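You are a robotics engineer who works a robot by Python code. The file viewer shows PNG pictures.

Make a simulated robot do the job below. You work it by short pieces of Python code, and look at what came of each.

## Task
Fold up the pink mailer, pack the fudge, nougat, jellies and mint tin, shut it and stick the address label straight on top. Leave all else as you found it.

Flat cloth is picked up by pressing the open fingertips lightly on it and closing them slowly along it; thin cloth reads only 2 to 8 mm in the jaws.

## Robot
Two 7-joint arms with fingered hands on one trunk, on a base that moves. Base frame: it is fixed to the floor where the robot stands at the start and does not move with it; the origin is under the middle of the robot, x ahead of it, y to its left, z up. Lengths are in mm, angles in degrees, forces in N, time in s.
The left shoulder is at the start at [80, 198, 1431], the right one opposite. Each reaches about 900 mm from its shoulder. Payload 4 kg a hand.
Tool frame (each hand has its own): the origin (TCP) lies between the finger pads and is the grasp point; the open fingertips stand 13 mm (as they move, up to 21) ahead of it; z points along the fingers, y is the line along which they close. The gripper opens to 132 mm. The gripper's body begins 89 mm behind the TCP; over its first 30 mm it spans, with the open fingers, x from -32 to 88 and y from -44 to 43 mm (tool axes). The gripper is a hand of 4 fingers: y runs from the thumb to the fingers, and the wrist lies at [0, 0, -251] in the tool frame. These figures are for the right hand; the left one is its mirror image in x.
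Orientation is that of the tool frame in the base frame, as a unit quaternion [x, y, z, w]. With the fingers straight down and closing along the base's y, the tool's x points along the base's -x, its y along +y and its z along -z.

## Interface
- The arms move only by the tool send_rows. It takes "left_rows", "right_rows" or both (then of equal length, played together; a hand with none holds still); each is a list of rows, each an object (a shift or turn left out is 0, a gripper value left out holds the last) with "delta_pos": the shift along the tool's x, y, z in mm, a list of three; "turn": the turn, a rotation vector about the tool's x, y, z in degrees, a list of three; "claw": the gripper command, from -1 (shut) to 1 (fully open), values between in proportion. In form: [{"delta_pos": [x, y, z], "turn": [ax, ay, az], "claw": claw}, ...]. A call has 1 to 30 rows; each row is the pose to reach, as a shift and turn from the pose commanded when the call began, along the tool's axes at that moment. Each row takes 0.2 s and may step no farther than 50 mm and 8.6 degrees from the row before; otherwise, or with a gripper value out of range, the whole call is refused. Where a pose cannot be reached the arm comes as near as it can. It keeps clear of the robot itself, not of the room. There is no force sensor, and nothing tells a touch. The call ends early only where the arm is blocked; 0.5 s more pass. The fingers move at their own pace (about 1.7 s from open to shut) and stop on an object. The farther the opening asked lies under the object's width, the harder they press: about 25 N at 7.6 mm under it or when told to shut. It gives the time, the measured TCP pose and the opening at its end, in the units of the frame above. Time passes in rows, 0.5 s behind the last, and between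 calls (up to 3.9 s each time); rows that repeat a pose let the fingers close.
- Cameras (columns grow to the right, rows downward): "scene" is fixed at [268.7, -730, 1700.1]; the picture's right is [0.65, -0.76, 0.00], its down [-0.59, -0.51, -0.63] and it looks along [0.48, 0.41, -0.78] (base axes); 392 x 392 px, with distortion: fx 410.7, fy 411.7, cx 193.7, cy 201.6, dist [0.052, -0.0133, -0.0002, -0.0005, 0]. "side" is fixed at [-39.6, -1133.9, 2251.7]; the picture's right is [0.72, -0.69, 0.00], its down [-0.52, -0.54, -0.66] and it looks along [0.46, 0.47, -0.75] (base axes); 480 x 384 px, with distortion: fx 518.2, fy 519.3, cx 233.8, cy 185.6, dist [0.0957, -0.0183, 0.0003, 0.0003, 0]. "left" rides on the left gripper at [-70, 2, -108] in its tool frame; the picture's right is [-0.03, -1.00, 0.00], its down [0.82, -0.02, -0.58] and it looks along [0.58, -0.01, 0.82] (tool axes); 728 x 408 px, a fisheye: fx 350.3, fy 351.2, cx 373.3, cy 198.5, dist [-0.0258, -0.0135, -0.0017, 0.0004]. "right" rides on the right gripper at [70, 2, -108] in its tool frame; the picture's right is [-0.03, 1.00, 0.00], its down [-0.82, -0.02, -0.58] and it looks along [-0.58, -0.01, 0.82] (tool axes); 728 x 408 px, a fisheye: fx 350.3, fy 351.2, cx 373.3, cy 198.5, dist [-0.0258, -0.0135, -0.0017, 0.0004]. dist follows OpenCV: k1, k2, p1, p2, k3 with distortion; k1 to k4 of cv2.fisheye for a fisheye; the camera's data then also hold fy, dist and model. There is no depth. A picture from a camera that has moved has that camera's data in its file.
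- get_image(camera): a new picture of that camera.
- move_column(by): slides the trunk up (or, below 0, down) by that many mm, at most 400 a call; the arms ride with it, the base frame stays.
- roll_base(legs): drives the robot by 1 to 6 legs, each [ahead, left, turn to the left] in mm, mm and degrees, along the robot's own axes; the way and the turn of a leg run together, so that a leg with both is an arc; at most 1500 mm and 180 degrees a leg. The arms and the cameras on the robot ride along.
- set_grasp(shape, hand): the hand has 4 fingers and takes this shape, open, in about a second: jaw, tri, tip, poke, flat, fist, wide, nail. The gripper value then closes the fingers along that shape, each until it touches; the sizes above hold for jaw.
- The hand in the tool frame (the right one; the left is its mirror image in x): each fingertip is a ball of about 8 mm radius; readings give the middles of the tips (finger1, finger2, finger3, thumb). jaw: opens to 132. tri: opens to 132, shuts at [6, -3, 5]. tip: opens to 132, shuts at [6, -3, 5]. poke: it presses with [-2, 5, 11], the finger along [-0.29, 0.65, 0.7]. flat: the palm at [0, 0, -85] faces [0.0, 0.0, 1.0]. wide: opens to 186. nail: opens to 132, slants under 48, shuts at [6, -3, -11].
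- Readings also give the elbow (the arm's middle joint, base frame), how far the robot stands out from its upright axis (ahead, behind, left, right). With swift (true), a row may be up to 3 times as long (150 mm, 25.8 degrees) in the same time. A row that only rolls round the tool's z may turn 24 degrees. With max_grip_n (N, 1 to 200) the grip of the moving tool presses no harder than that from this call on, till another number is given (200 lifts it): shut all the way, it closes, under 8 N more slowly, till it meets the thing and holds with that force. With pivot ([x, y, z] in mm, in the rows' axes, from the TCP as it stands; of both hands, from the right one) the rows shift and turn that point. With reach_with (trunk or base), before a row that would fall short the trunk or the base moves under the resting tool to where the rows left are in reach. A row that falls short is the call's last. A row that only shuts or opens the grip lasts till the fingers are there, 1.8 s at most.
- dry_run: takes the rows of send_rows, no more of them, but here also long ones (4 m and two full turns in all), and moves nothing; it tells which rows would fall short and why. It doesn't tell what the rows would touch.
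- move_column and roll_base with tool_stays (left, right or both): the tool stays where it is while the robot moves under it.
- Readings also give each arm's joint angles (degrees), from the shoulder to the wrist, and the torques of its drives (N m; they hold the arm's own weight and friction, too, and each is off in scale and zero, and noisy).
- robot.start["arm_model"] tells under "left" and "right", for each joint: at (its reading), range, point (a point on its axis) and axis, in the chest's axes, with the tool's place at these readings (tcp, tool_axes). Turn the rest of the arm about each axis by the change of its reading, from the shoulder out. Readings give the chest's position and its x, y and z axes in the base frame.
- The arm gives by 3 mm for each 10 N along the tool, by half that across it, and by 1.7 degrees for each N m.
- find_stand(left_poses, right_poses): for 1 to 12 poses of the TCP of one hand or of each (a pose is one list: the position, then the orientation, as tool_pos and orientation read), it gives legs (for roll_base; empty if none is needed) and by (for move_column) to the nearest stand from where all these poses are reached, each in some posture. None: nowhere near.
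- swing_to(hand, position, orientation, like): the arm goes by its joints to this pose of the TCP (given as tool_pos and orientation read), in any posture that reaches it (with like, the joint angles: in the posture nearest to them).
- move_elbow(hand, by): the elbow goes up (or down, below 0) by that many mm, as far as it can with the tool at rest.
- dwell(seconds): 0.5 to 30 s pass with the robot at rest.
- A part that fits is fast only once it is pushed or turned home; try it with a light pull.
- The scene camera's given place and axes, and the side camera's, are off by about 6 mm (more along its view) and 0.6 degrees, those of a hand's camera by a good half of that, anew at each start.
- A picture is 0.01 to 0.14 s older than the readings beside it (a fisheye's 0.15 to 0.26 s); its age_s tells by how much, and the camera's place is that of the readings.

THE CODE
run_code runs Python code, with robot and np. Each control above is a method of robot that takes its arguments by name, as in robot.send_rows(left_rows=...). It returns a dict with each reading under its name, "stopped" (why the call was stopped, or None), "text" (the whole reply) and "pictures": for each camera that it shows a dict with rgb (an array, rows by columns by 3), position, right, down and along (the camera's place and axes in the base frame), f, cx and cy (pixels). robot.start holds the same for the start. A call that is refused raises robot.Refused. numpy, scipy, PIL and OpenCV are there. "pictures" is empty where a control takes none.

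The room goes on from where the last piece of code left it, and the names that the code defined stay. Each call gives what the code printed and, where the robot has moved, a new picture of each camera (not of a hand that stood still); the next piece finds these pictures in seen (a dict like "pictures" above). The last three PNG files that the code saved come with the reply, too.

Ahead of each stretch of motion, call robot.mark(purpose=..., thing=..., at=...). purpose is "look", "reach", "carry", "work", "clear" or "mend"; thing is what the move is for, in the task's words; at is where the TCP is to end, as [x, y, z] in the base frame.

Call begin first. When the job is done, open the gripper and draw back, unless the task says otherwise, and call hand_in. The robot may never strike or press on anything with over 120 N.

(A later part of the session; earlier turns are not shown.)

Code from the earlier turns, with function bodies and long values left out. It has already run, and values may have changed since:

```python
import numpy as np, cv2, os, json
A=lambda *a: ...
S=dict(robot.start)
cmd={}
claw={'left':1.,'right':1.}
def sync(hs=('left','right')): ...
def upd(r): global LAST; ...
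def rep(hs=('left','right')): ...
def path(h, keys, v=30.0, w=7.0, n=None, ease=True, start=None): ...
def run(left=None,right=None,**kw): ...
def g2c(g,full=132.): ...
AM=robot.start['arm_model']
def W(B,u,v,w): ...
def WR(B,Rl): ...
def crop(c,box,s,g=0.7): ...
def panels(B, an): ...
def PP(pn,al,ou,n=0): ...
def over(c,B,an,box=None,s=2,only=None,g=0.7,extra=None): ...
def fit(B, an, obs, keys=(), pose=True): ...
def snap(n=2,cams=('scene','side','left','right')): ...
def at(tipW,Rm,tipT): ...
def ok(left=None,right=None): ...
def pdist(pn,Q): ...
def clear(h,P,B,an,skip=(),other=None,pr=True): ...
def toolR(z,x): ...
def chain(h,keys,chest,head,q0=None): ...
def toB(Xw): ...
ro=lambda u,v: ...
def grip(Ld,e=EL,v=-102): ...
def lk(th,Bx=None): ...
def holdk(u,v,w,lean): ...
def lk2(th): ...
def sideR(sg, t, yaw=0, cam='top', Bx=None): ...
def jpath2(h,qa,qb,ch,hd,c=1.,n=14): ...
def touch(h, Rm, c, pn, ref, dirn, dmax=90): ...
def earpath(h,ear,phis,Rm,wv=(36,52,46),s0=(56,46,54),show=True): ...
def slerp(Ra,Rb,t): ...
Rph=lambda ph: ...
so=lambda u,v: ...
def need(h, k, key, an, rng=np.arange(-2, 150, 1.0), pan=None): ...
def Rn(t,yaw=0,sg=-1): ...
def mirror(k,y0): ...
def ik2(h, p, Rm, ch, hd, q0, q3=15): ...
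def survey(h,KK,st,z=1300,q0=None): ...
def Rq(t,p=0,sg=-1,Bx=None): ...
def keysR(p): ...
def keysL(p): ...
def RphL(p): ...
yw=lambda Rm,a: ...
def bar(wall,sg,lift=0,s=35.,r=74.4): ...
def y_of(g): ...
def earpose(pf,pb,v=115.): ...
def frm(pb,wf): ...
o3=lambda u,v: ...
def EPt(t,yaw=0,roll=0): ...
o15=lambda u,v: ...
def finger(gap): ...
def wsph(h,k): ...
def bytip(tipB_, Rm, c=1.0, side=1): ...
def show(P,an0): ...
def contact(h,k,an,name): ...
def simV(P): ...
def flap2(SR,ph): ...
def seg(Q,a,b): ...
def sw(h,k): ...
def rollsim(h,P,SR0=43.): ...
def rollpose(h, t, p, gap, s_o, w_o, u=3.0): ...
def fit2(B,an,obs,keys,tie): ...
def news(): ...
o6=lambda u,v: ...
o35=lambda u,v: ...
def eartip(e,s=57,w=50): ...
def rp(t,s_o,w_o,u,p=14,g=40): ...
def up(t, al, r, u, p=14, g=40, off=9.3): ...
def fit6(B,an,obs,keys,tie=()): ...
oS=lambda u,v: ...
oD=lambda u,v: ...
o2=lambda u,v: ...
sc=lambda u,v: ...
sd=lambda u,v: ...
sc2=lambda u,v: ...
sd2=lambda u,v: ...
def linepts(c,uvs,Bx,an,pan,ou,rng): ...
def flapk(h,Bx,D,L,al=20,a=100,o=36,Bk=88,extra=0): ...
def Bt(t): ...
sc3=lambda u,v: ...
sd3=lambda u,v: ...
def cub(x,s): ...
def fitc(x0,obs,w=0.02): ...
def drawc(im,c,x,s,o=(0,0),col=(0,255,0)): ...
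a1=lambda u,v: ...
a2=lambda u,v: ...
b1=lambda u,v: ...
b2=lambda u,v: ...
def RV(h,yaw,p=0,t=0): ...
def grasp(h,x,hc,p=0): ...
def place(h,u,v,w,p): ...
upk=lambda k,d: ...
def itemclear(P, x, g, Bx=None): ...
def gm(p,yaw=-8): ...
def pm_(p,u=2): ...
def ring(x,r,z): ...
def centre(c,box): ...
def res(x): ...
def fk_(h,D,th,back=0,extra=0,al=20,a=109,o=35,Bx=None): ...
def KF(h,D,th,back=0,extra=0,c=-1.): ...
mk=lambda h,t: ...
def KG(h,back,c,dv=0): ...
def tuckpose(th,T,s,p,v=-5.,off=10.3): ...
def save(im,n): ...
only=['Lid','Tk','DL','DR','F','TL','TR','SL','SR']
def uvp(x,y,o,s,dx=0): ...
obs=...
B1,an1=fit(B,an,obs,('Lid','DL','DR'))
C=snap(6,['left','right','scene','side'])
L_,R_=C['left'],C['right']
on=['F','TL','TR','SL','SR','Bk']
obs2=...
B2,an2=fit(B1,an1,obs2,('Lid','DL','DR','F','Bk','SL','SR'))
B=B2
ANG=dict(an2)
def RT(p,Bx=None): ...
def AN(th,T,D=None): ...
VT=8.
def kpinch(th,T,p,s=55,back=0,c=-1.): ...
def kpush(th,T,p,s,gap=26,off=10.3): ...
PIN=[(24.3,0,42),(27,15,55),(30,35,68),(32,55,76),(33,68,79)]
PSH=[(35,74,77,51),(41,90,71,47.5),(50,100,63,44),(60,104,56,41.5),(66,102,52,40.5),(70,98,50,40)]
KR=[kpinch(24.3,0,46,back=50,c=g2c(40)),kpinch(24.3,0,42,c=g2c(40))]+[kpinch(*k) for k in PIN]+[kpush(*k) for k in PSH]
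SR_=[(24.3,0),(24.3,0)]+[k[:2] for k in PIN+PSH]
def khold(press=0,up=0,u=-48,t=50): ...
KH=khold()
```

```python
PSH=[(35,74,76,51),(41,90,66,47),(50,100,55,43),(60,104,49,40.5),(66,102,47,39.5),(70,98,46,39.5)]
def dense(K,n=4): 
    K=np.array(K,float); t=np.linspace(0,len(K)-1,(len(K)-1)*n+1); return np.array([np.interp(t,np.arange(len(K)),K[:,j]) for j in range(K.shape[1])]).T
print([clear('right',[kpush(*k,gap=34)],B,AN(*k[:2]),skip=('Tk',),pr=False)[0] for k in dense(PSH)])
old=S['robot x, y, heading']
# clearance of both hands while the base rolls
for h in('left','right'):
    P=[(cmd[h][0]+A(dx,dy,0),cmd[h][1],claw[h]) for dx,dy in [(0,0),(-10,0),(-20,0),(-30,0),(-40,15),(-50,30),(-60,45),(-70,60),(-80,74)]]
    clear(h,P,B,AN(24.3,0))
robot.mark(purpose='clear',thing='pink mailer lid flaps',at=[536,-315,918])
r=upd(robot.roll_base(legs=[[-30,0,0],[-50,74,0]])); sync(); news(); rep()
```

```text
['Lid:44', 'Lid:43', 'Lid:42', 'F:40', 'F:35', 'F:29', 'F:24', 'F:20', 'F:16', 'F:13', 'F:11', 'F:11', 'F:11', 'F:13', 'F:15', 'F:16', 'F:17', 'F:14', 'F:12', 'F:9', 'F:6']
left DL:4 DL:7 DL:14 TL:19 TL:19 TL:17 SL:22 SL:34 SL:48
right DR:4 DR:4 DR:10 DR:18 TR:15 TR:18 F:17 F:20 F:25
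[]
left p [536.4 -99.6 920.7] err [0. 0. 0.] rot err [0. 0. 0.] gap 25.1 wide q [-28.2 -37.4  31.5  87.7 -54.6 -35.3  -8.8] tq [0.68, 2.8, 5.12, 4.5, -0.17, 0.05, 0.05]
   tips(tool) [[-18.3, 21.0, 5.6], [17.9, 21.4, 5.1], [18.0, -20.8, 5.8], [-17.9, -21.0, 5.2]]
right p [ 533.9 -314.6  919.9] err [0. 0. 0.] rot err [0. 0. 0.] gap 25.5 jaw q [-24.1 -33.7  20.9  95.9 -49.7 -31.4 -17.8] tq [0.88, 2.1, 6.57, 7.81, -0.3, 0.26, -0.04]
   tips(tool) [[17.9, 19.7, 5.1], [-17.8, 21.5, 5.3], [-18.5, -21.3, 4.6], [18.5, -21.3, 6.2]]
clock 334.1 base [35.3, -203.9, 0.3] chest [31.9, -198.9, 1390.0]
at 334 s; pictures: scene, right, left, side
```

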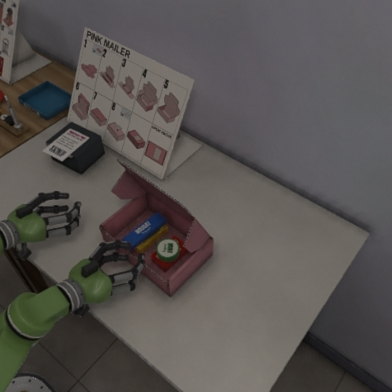

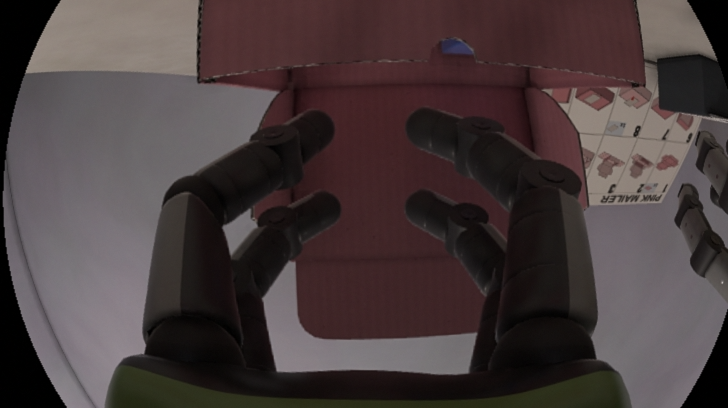

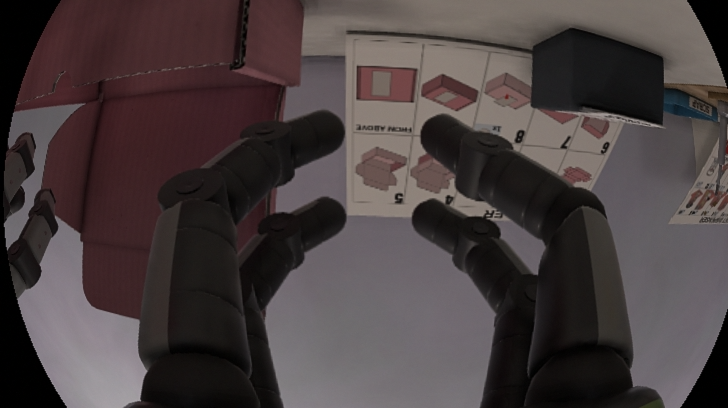

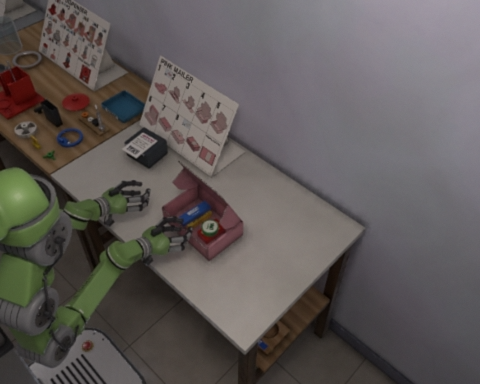

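```python
CQ=snap(6)
an=AN(24.3,0)
save(np.vstack([over(CQ['left'],B,an,None,2,only),over(CQ['right'],B,an,None,2,only)]),'a.png')
save(np.ascontiguousarray(crop(CQ['left'],(340,20,680,160),5,0.6)[::-1,::-1]),'b.png')
save(over(CQ['scene'],B,an,(90,145,230,305),7,only+['Bk']),'c.png')
```

```text
at 334 s; pictures: a.png, b.png, c.png
```

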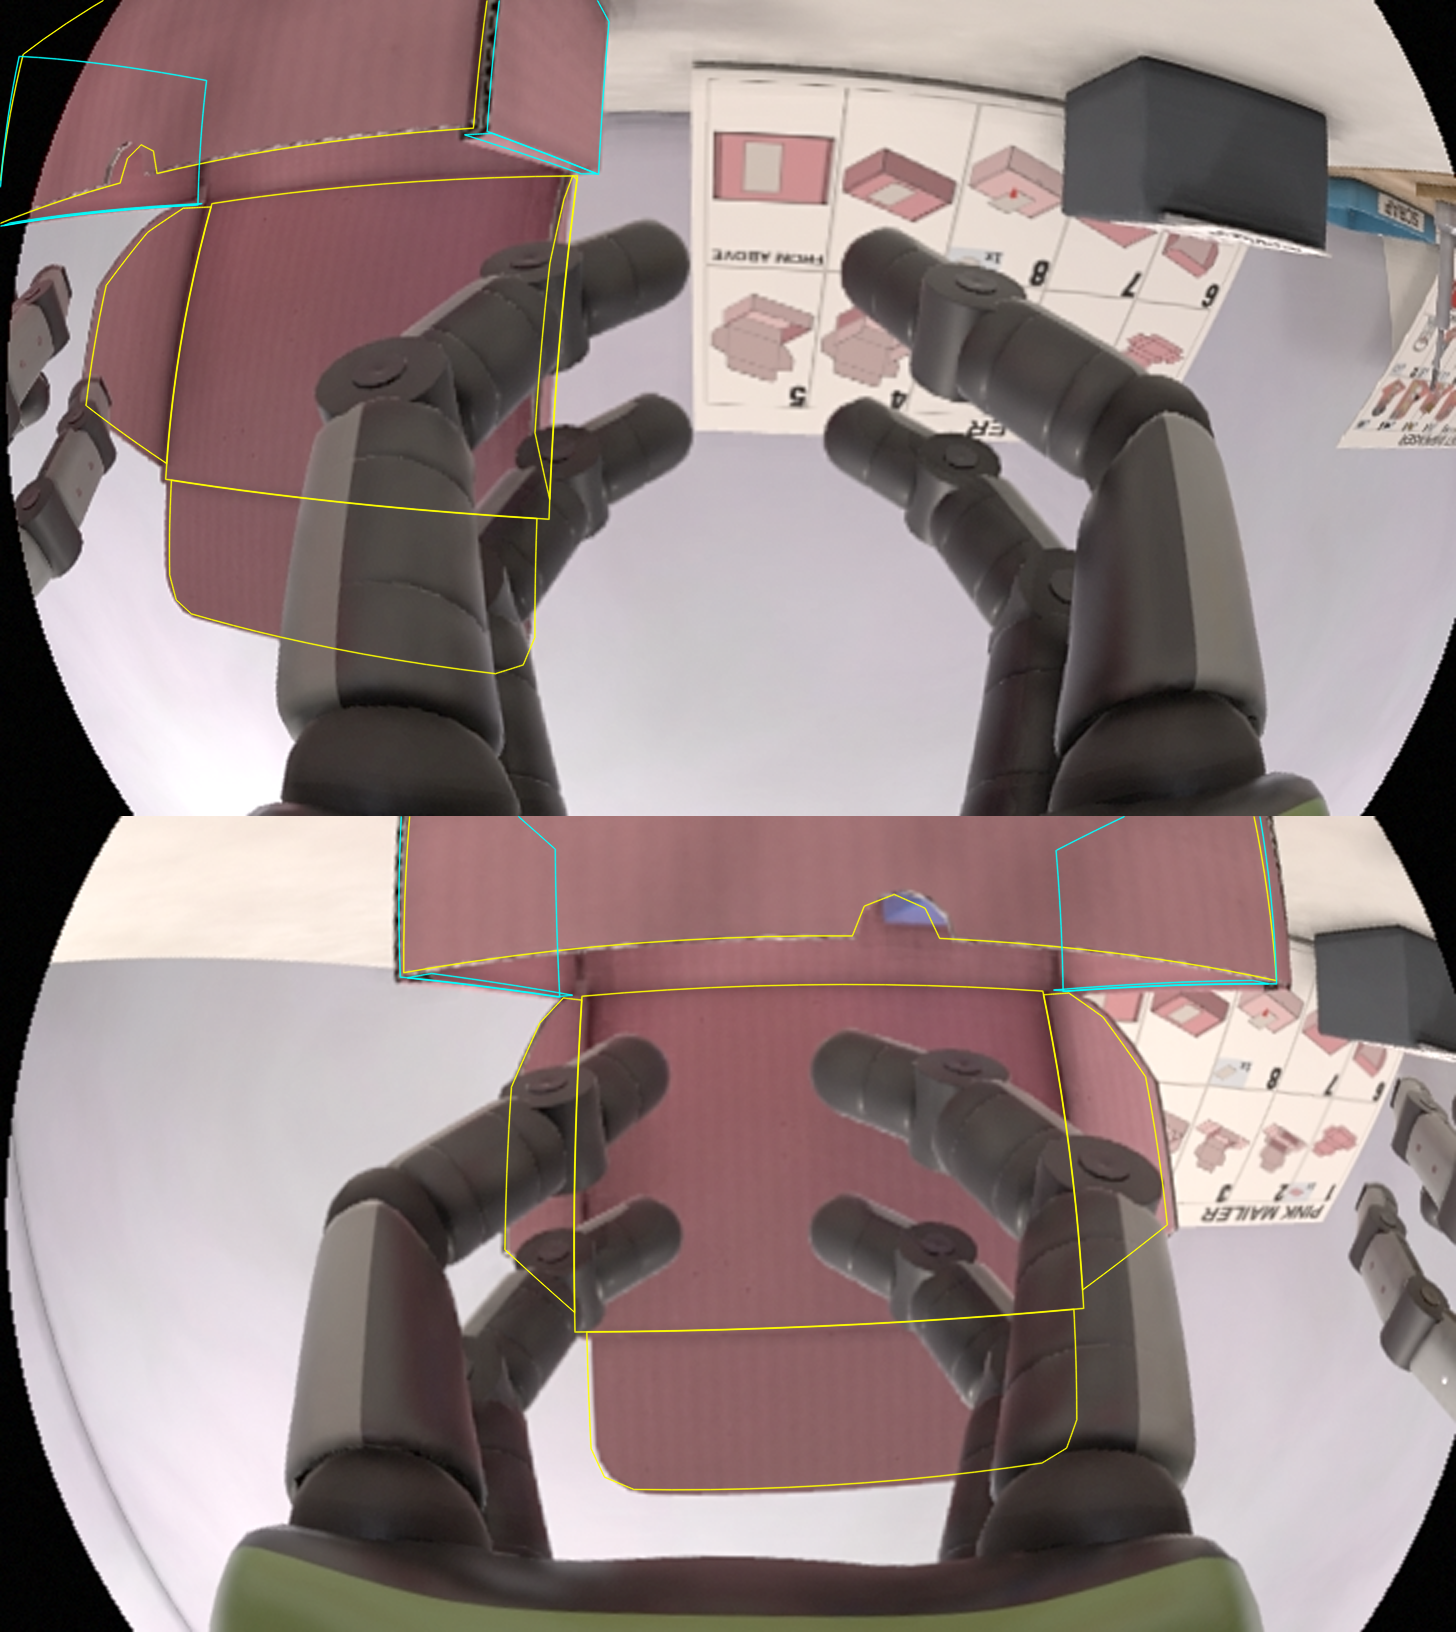

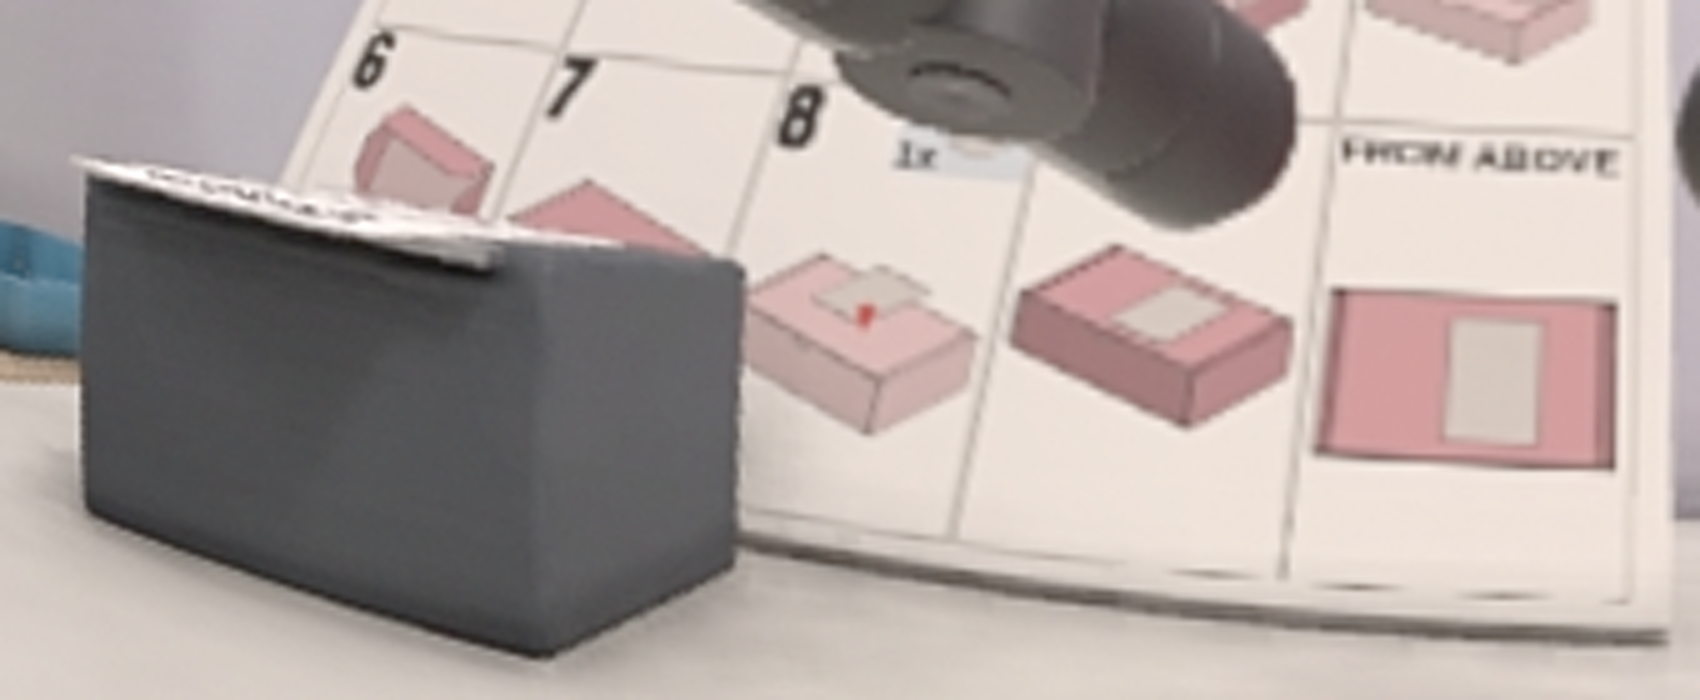

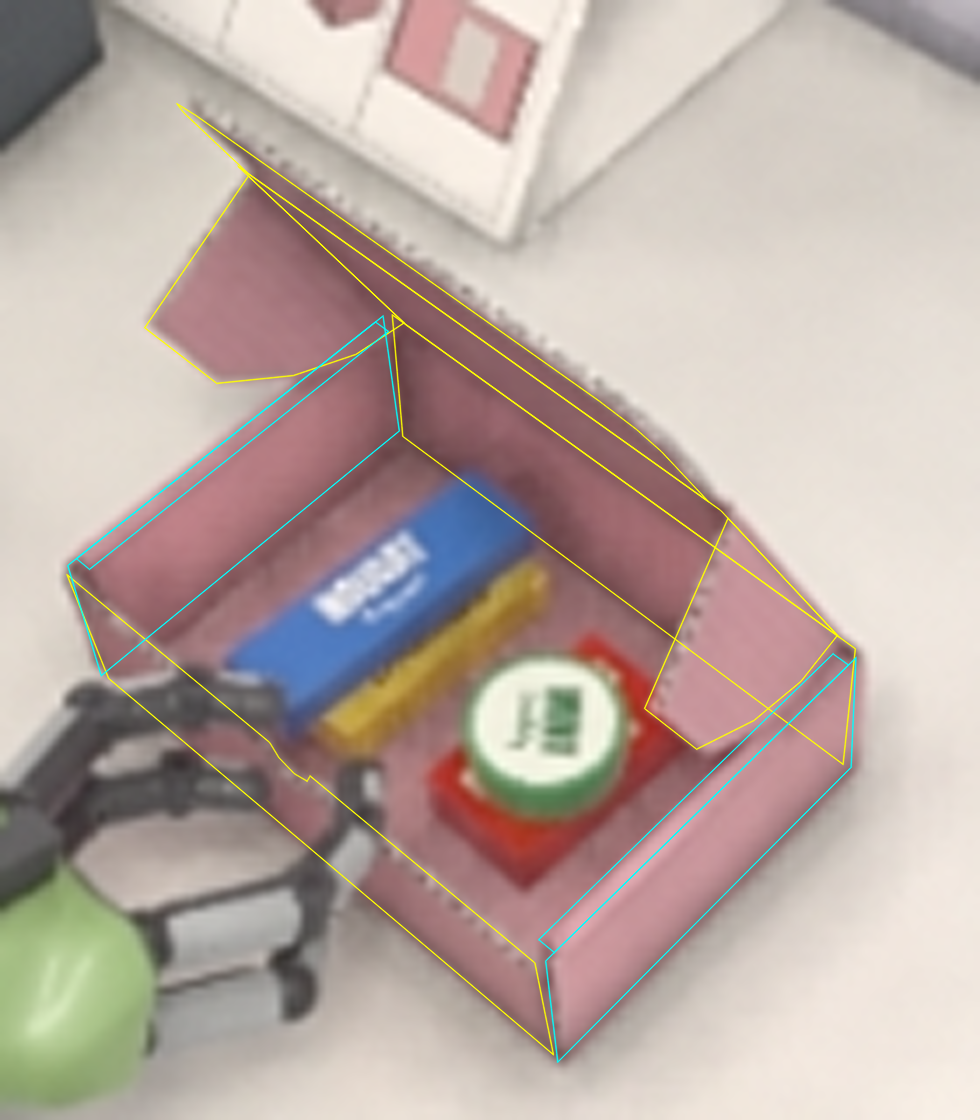

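```python
k0=kpinch(24.3,0,46,back=45,c=g2c(40)); k1=kpinch(24.3,0,42,c=g2c(40))
via=(W(B,-92,-12,235),slerp(cmd['right'][1],k0[1],0.65),g2c(36))
PR=path('right',[via,k0,k1],v=32,w=7.5)
hu=khold(up=22); h1=khold(up=5)
hu=(hu[0]+WR(B,np.eye(3))@A(0,16,0),hu[1],-1.)
PL=path('left',[hu,h1],v=25,w=7.5,n=len(PR))
print(len(PR),len(PL))
clear('right',PR,B,an,other=PL); clear('left',PL,B,an)
print(ok(PL,PR))
for h,P in(('left',PL),('right',PR)):
    o=chain(h,[k[:2] for k in P],None,None); print(h,[np.round(x[0]).astype(int).tolist() for x in o[::4]],max(x[1] for x in o))
```

```text
17 17
right F:32 F:39 F:50 F:61 F:73 F:84 Tk:76 Tk:67 Tk:59 Tk:53 Tk:46 Tk:40 Tk:36 Tk:34 Tk:24 Tk:16 Tk:17
left SL:49 SL:47 SL:45 SL:44 SL:43 SL:42 SL:42 SL:41 TL:40 DL:38 DL:34 DL:31 DL:27 DL:24 SL:19 SL:5 SL:1
every row is in reach
left [[-27, -38, 33, 87, -51, -34, -12], [-10, -40, 50, 80, 19, -42, -71], [2, -26, 55, 65, 54, -76, -76], [6, -2, 49, 40, 76, -99, -70], [5, 12, 38, 28, 82, -101, -72]] 0.0040180944151259395
right [[-23, -34, 22, 96, -47, -31, -22], [-20, -44, 40, 98, -15, -40, -74], [-20, -44, 53, 100, 3, -64, -105], [-22, -33, 65, 89, 11, -91, -124], [-19, -18, 62, 74, 14, -94, -133]] 0.0023178646968347
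at 334 s; pictures: scene, side
```

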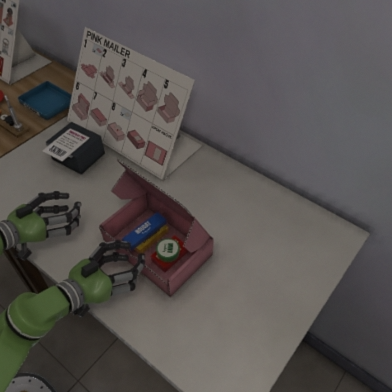

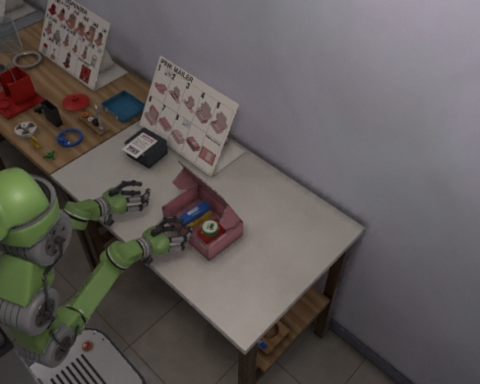

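```python
h1=khold(up=6); h1=(h1[0]+B[1]@A(0,2,0),h1[1],-1.)
PL=[(p,Rm,-1.) for p,Rm,c in path('left',[hu,h1],v=25,w=7.5,n=len(PR))]
PR=[(p,Rm,g2c(40)) for p,Rm,c in PR]
robot.mark(purpose='reach',thing='pink mailer tuck flap',at=[float(x) for x in k1[0]])
print(run(PL,PR,max_grip_n=14)); news(); rep()
C=snap(4)
save(np.vstack([over(C['left'],B,an,None,2,only),over(C['right'],B,an,None,2,only)]),'a.png')
```

```text
True
[]
left p [ 595.5 -153.2  883.8] err [ 0.5 -3.1 -2.6] rot err [ 0.2  0.3 -0.3] gap 0.0 wide q [   5.3   10.1   43.6   22.9   81.2 -100.7  -73.4] tq [1.15, 11.99, 7.59, 3.56, 0.96, 0.17, 0.14]
   tips(tool) [[-17.9, 5.1, 5.5], [18.2, 4.7, 5.0], [18.6, -5.3, 5.5], [-17.6, -5.2, 4.4]]
right p [ 638.1 -275.9 1061.7] err [ 3.  -2.5 -0.8] rot err [ 0.  -0.  -0.1] gap 38.9 jaw q [ -19.9  -19.9   65.1   72.5   13.6  -93.1 -133.1] tq [0.3, 9.19, 11.5, 7.27, -0.14, 0.58, -0.08]
   tips(tool) [[17.8, 28.3, 5.1], [-17.2, 27.8, 5.1], [-18.0, -27.5, 6.1], [17.8, -27.9, 6.2]]
clock 338.6 base [35.5, -204.2, 0.3] chest [36.9, -202.5, 1390.2]
at 339 s; pictures: scene, right, left, side, a.png
```

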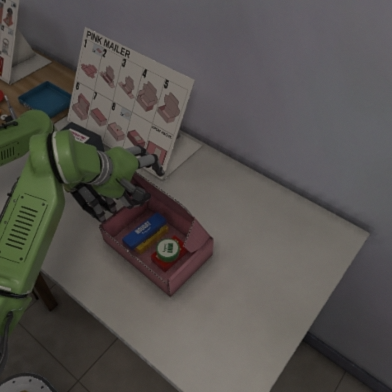

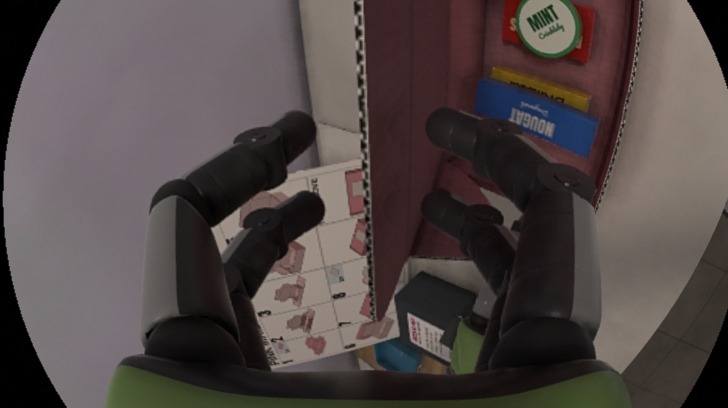

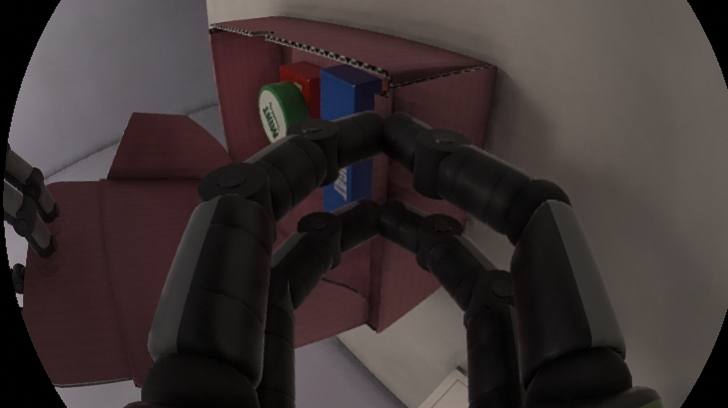

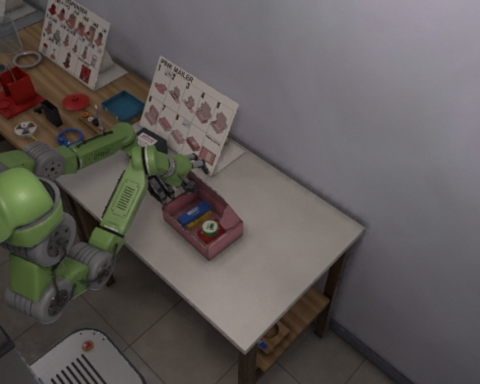

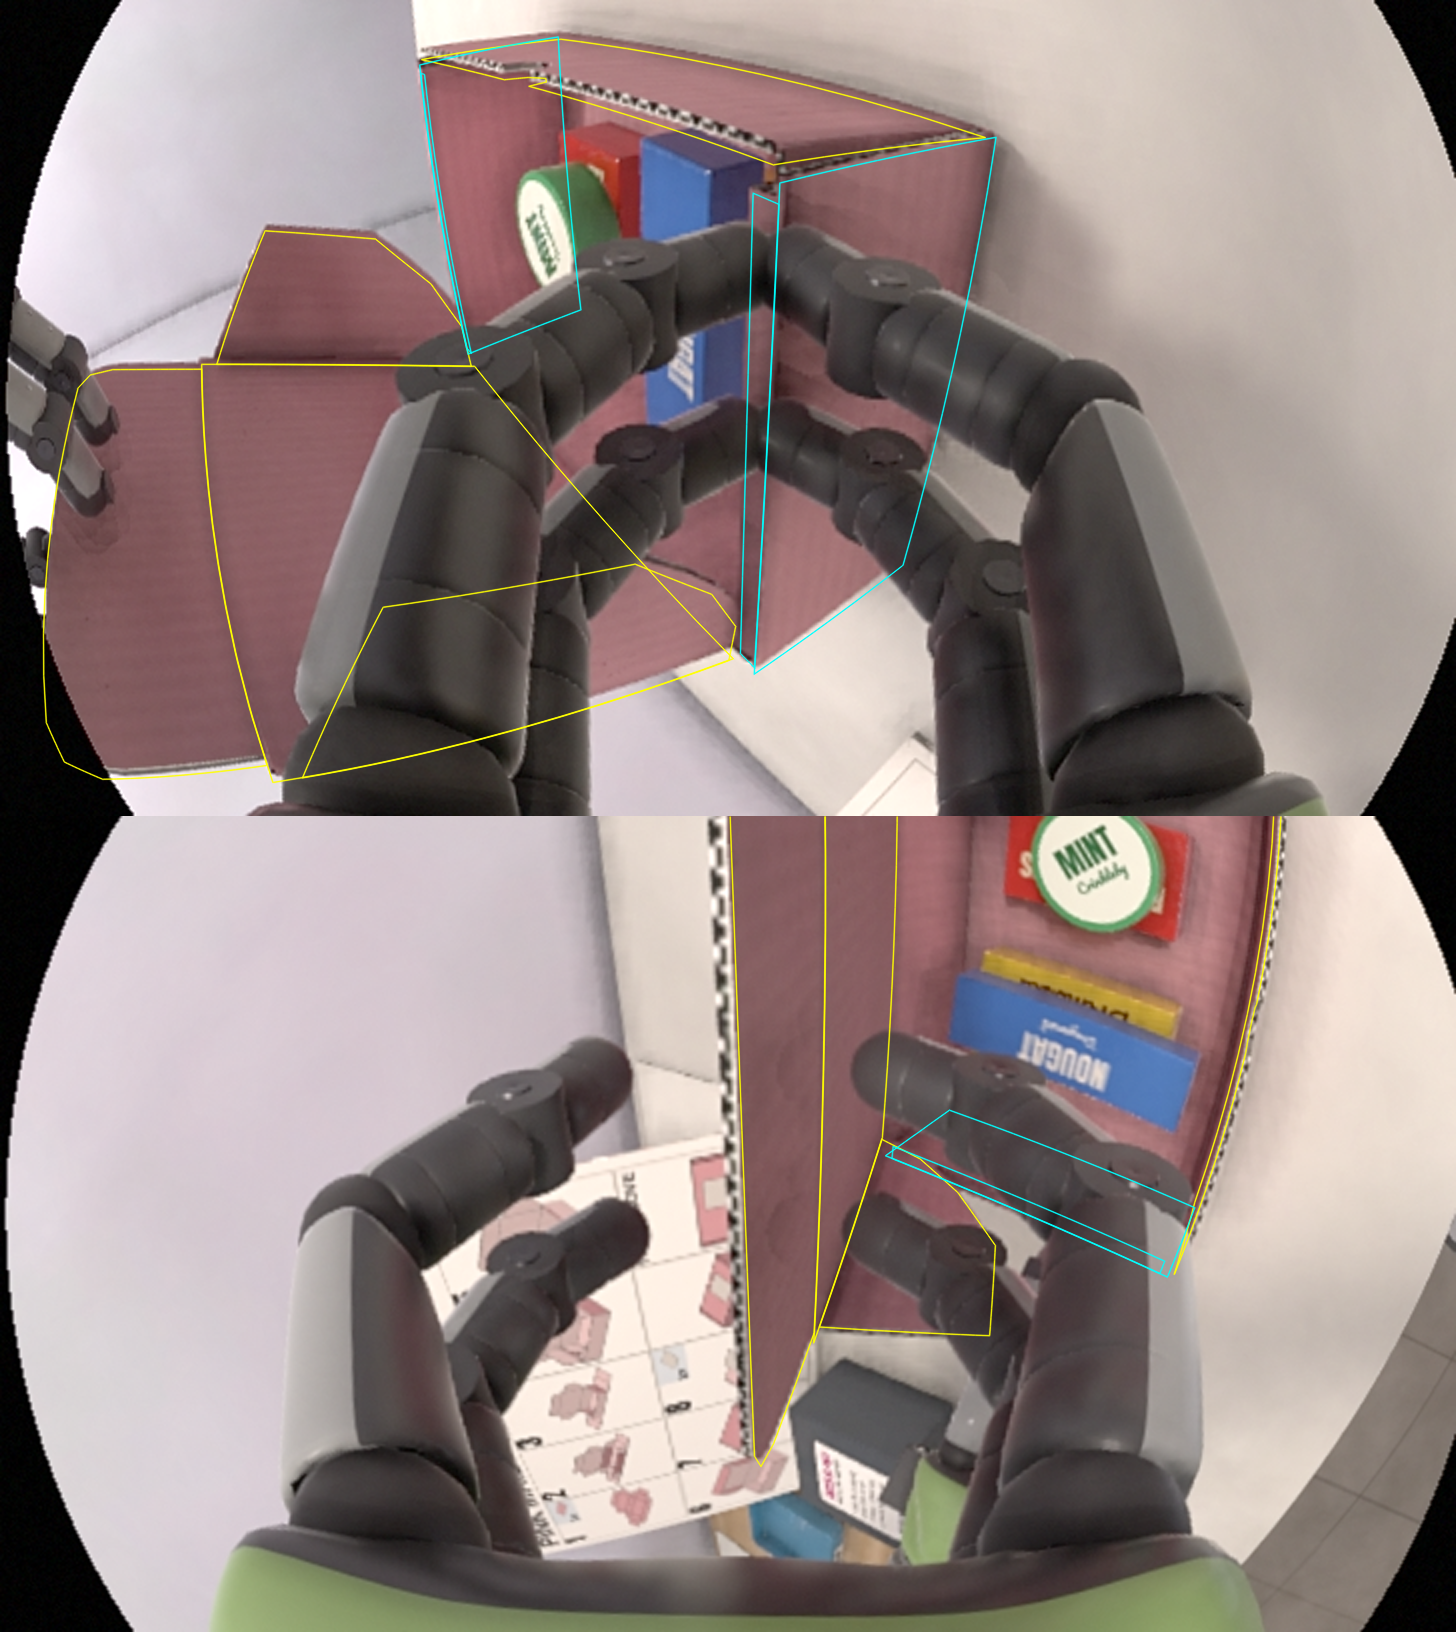

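```python
sync()
pL,RL=cmd['left']; kL=(pL+A(0,0,-7.5),RL,-1.)
k1=kpinch(24.3,0,42,c=g2c(40))
robot.mark(purpose='reach',thing='pink mailer tuck flap',at=[float(x) for x in k1[0]])
print(run([(pL+A(0,0,-4),RL,-1.),kL,kL],[(k1[0],k1[1],-1.)]*3)); news(); rep()
C=snap(3)
save(np.vstack([over(C['left'],B,an,None,2,only),over(C['right'],B,an,None,2,only)]),'a.png')
```

```text
True
[]
left p [ 595.8 -151.9  881. ] err [0.3 1.3 4.7] rot err [-0.3 -0.1 -0.1] gap 0.0 wide q [   5.4   11.7   41.7   22.1   81.2 -100.1  -74.5] tq [0.06, 9.96, 5.75, 2.66, 0.19, 0.18, 0.07]
   tips(tool) [[-17.7, 6.0, 5.0], [17.8, 5.9, 6.5], [18.0, -5.6, 5.7], [-18.1, -5.9, 4.8]]
right p [ 635.  -273.7 1061.8] err [-0.1 -0.3 -0.7] rot err [-0.  -0.1 -0.1] gap 2.7 jaw q [ -20.2  -20.1   65.2   72.6   13.4  -93.3 -132.7] tq [0.92, 8.79, 11.09, 6.85, -0.33, 0.43, -0.07]
   tips(tool) [[17.9, 9.6, 5.7], [-17.9, 10.3, 5.2], [-18.2, -7.8, 6.6], [17.8, -9.7, 5.0]]
clock 340.4 base [35.5, -204.2, 0.3] chest [36.8, -201.5, 1390.3]
at 340 s; pictures: scene, right, left, side, a.png
```

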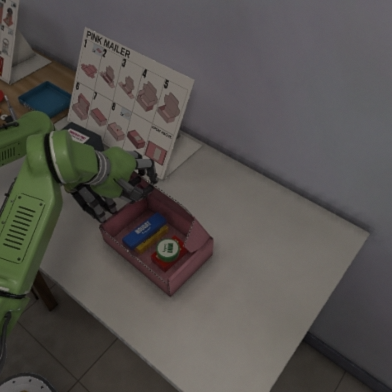

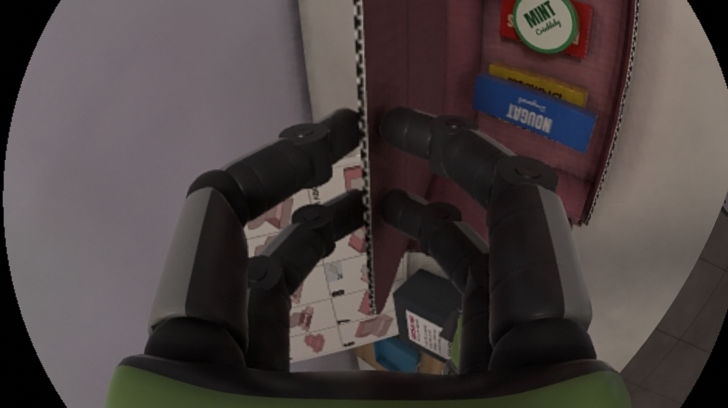

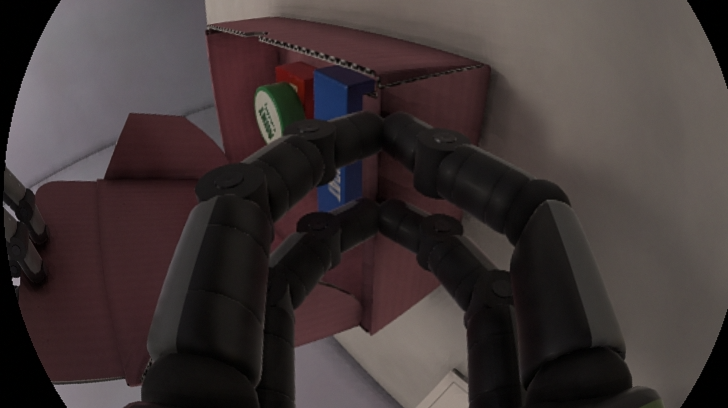

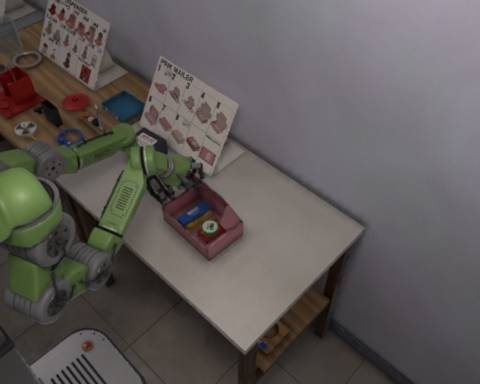

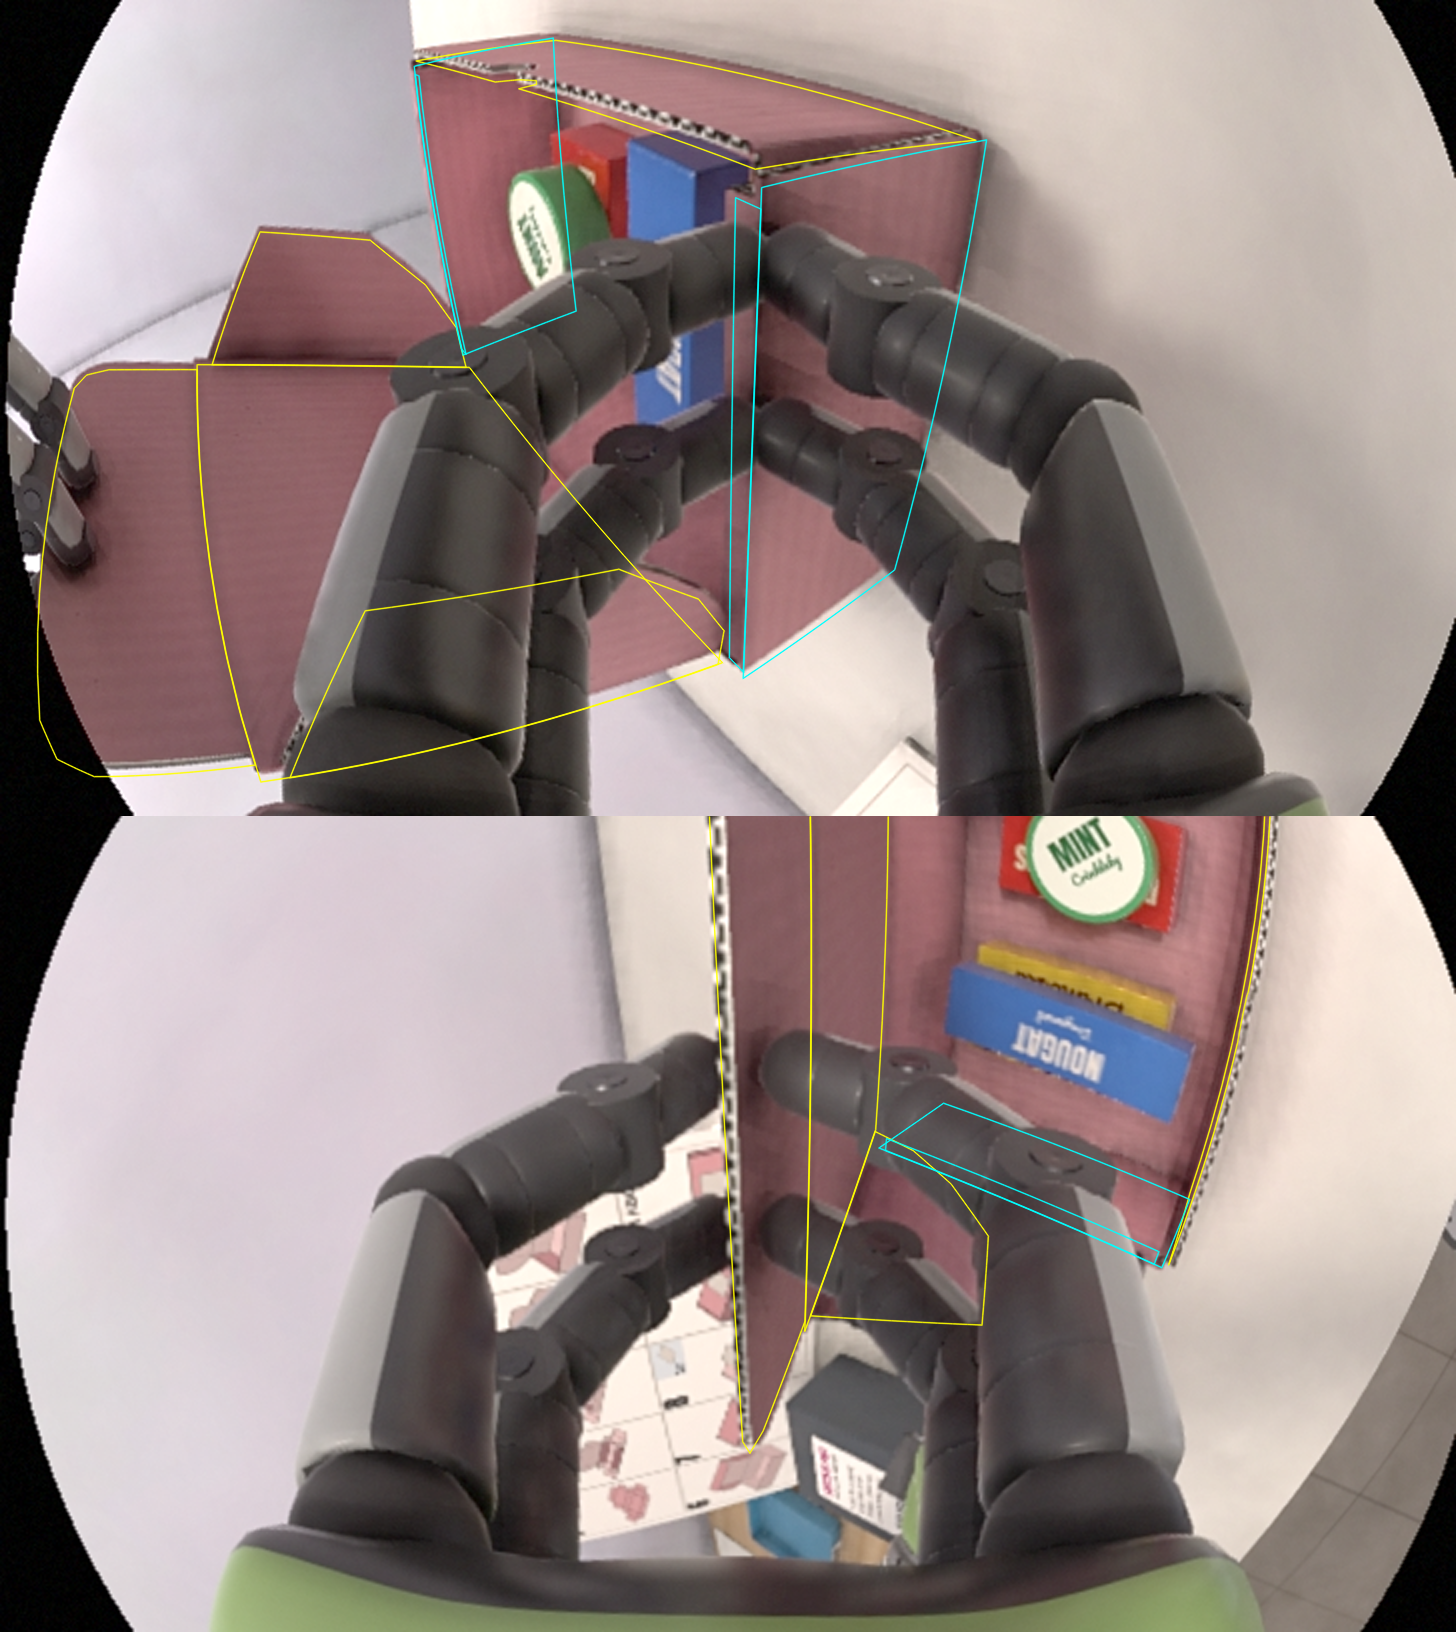

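```python
PIN=[(28,10,51),(31,25,61),(33,45,72),(35,68,81)]
K=[kpinch(*k) for k in dense([(24.3,0,42)]+PIN,2)[1:]]
PR=path('right',K,v=11,w=5)
print(len(PR),ok(None,PR))
robot.mark(purpose='work',thing='pink mailer tuck flap',at=[float(x) for x in K[-1][0]])
print(run(None,PR)); news(); rep()
C=snap(3); an=AN(35,68)
save(np.vstack([over(C['left'],B,an,None,2,only),over(C['right'],B,an,None,2,only)]),'a.png')
save(over(C['scene'],B,an,(90,145,230,305),7,only),'c.png')
```

```text
12 every row is in reach
True
[]
left p [ 597.5 -153.5  880. ] err [ 2.  -0.3  3.7] rot err [-0.1 -0.1  0. ] gap 0.0 wide q [  5.3  11.7  41.4  22.2  81.  -99.6 -74.7] tq [0.54, 11.0, 6.33, 2.51, 0.24, -0.01, 0.13]
   tips(tool) [[-18.2, 5.8, 6.1], [17.8, 5.9, 6.5], [17.9, -4.7, 5.0], [-18.1, -5.9, 4.8]]
right p [ 574.  -273.6  986.7] err [-3.1 -1.3  2.6] rot err [ 0.1 -0.3  0.1] gap 1.9 jaw q [-31.7 -29.2  26.2  90.5 -68.3 -38.3 -88.7] tq [0.0, 2.77, 5.79, 5.31, 0.12, 0.51, -0.19]
   tips(tool) [[18.8, 7.4, 4.8], [-18.4, 8.1, 6.1], [-18.6, -7.0, 4.8], [18.1, -5.5, 2.8]]
clock 343.2 base [35.5, -204.3, 0.2] chest [34.8, -202.3, 1390.8]
at 343 s; pictures: scene, right, side, a.png, c.png
```

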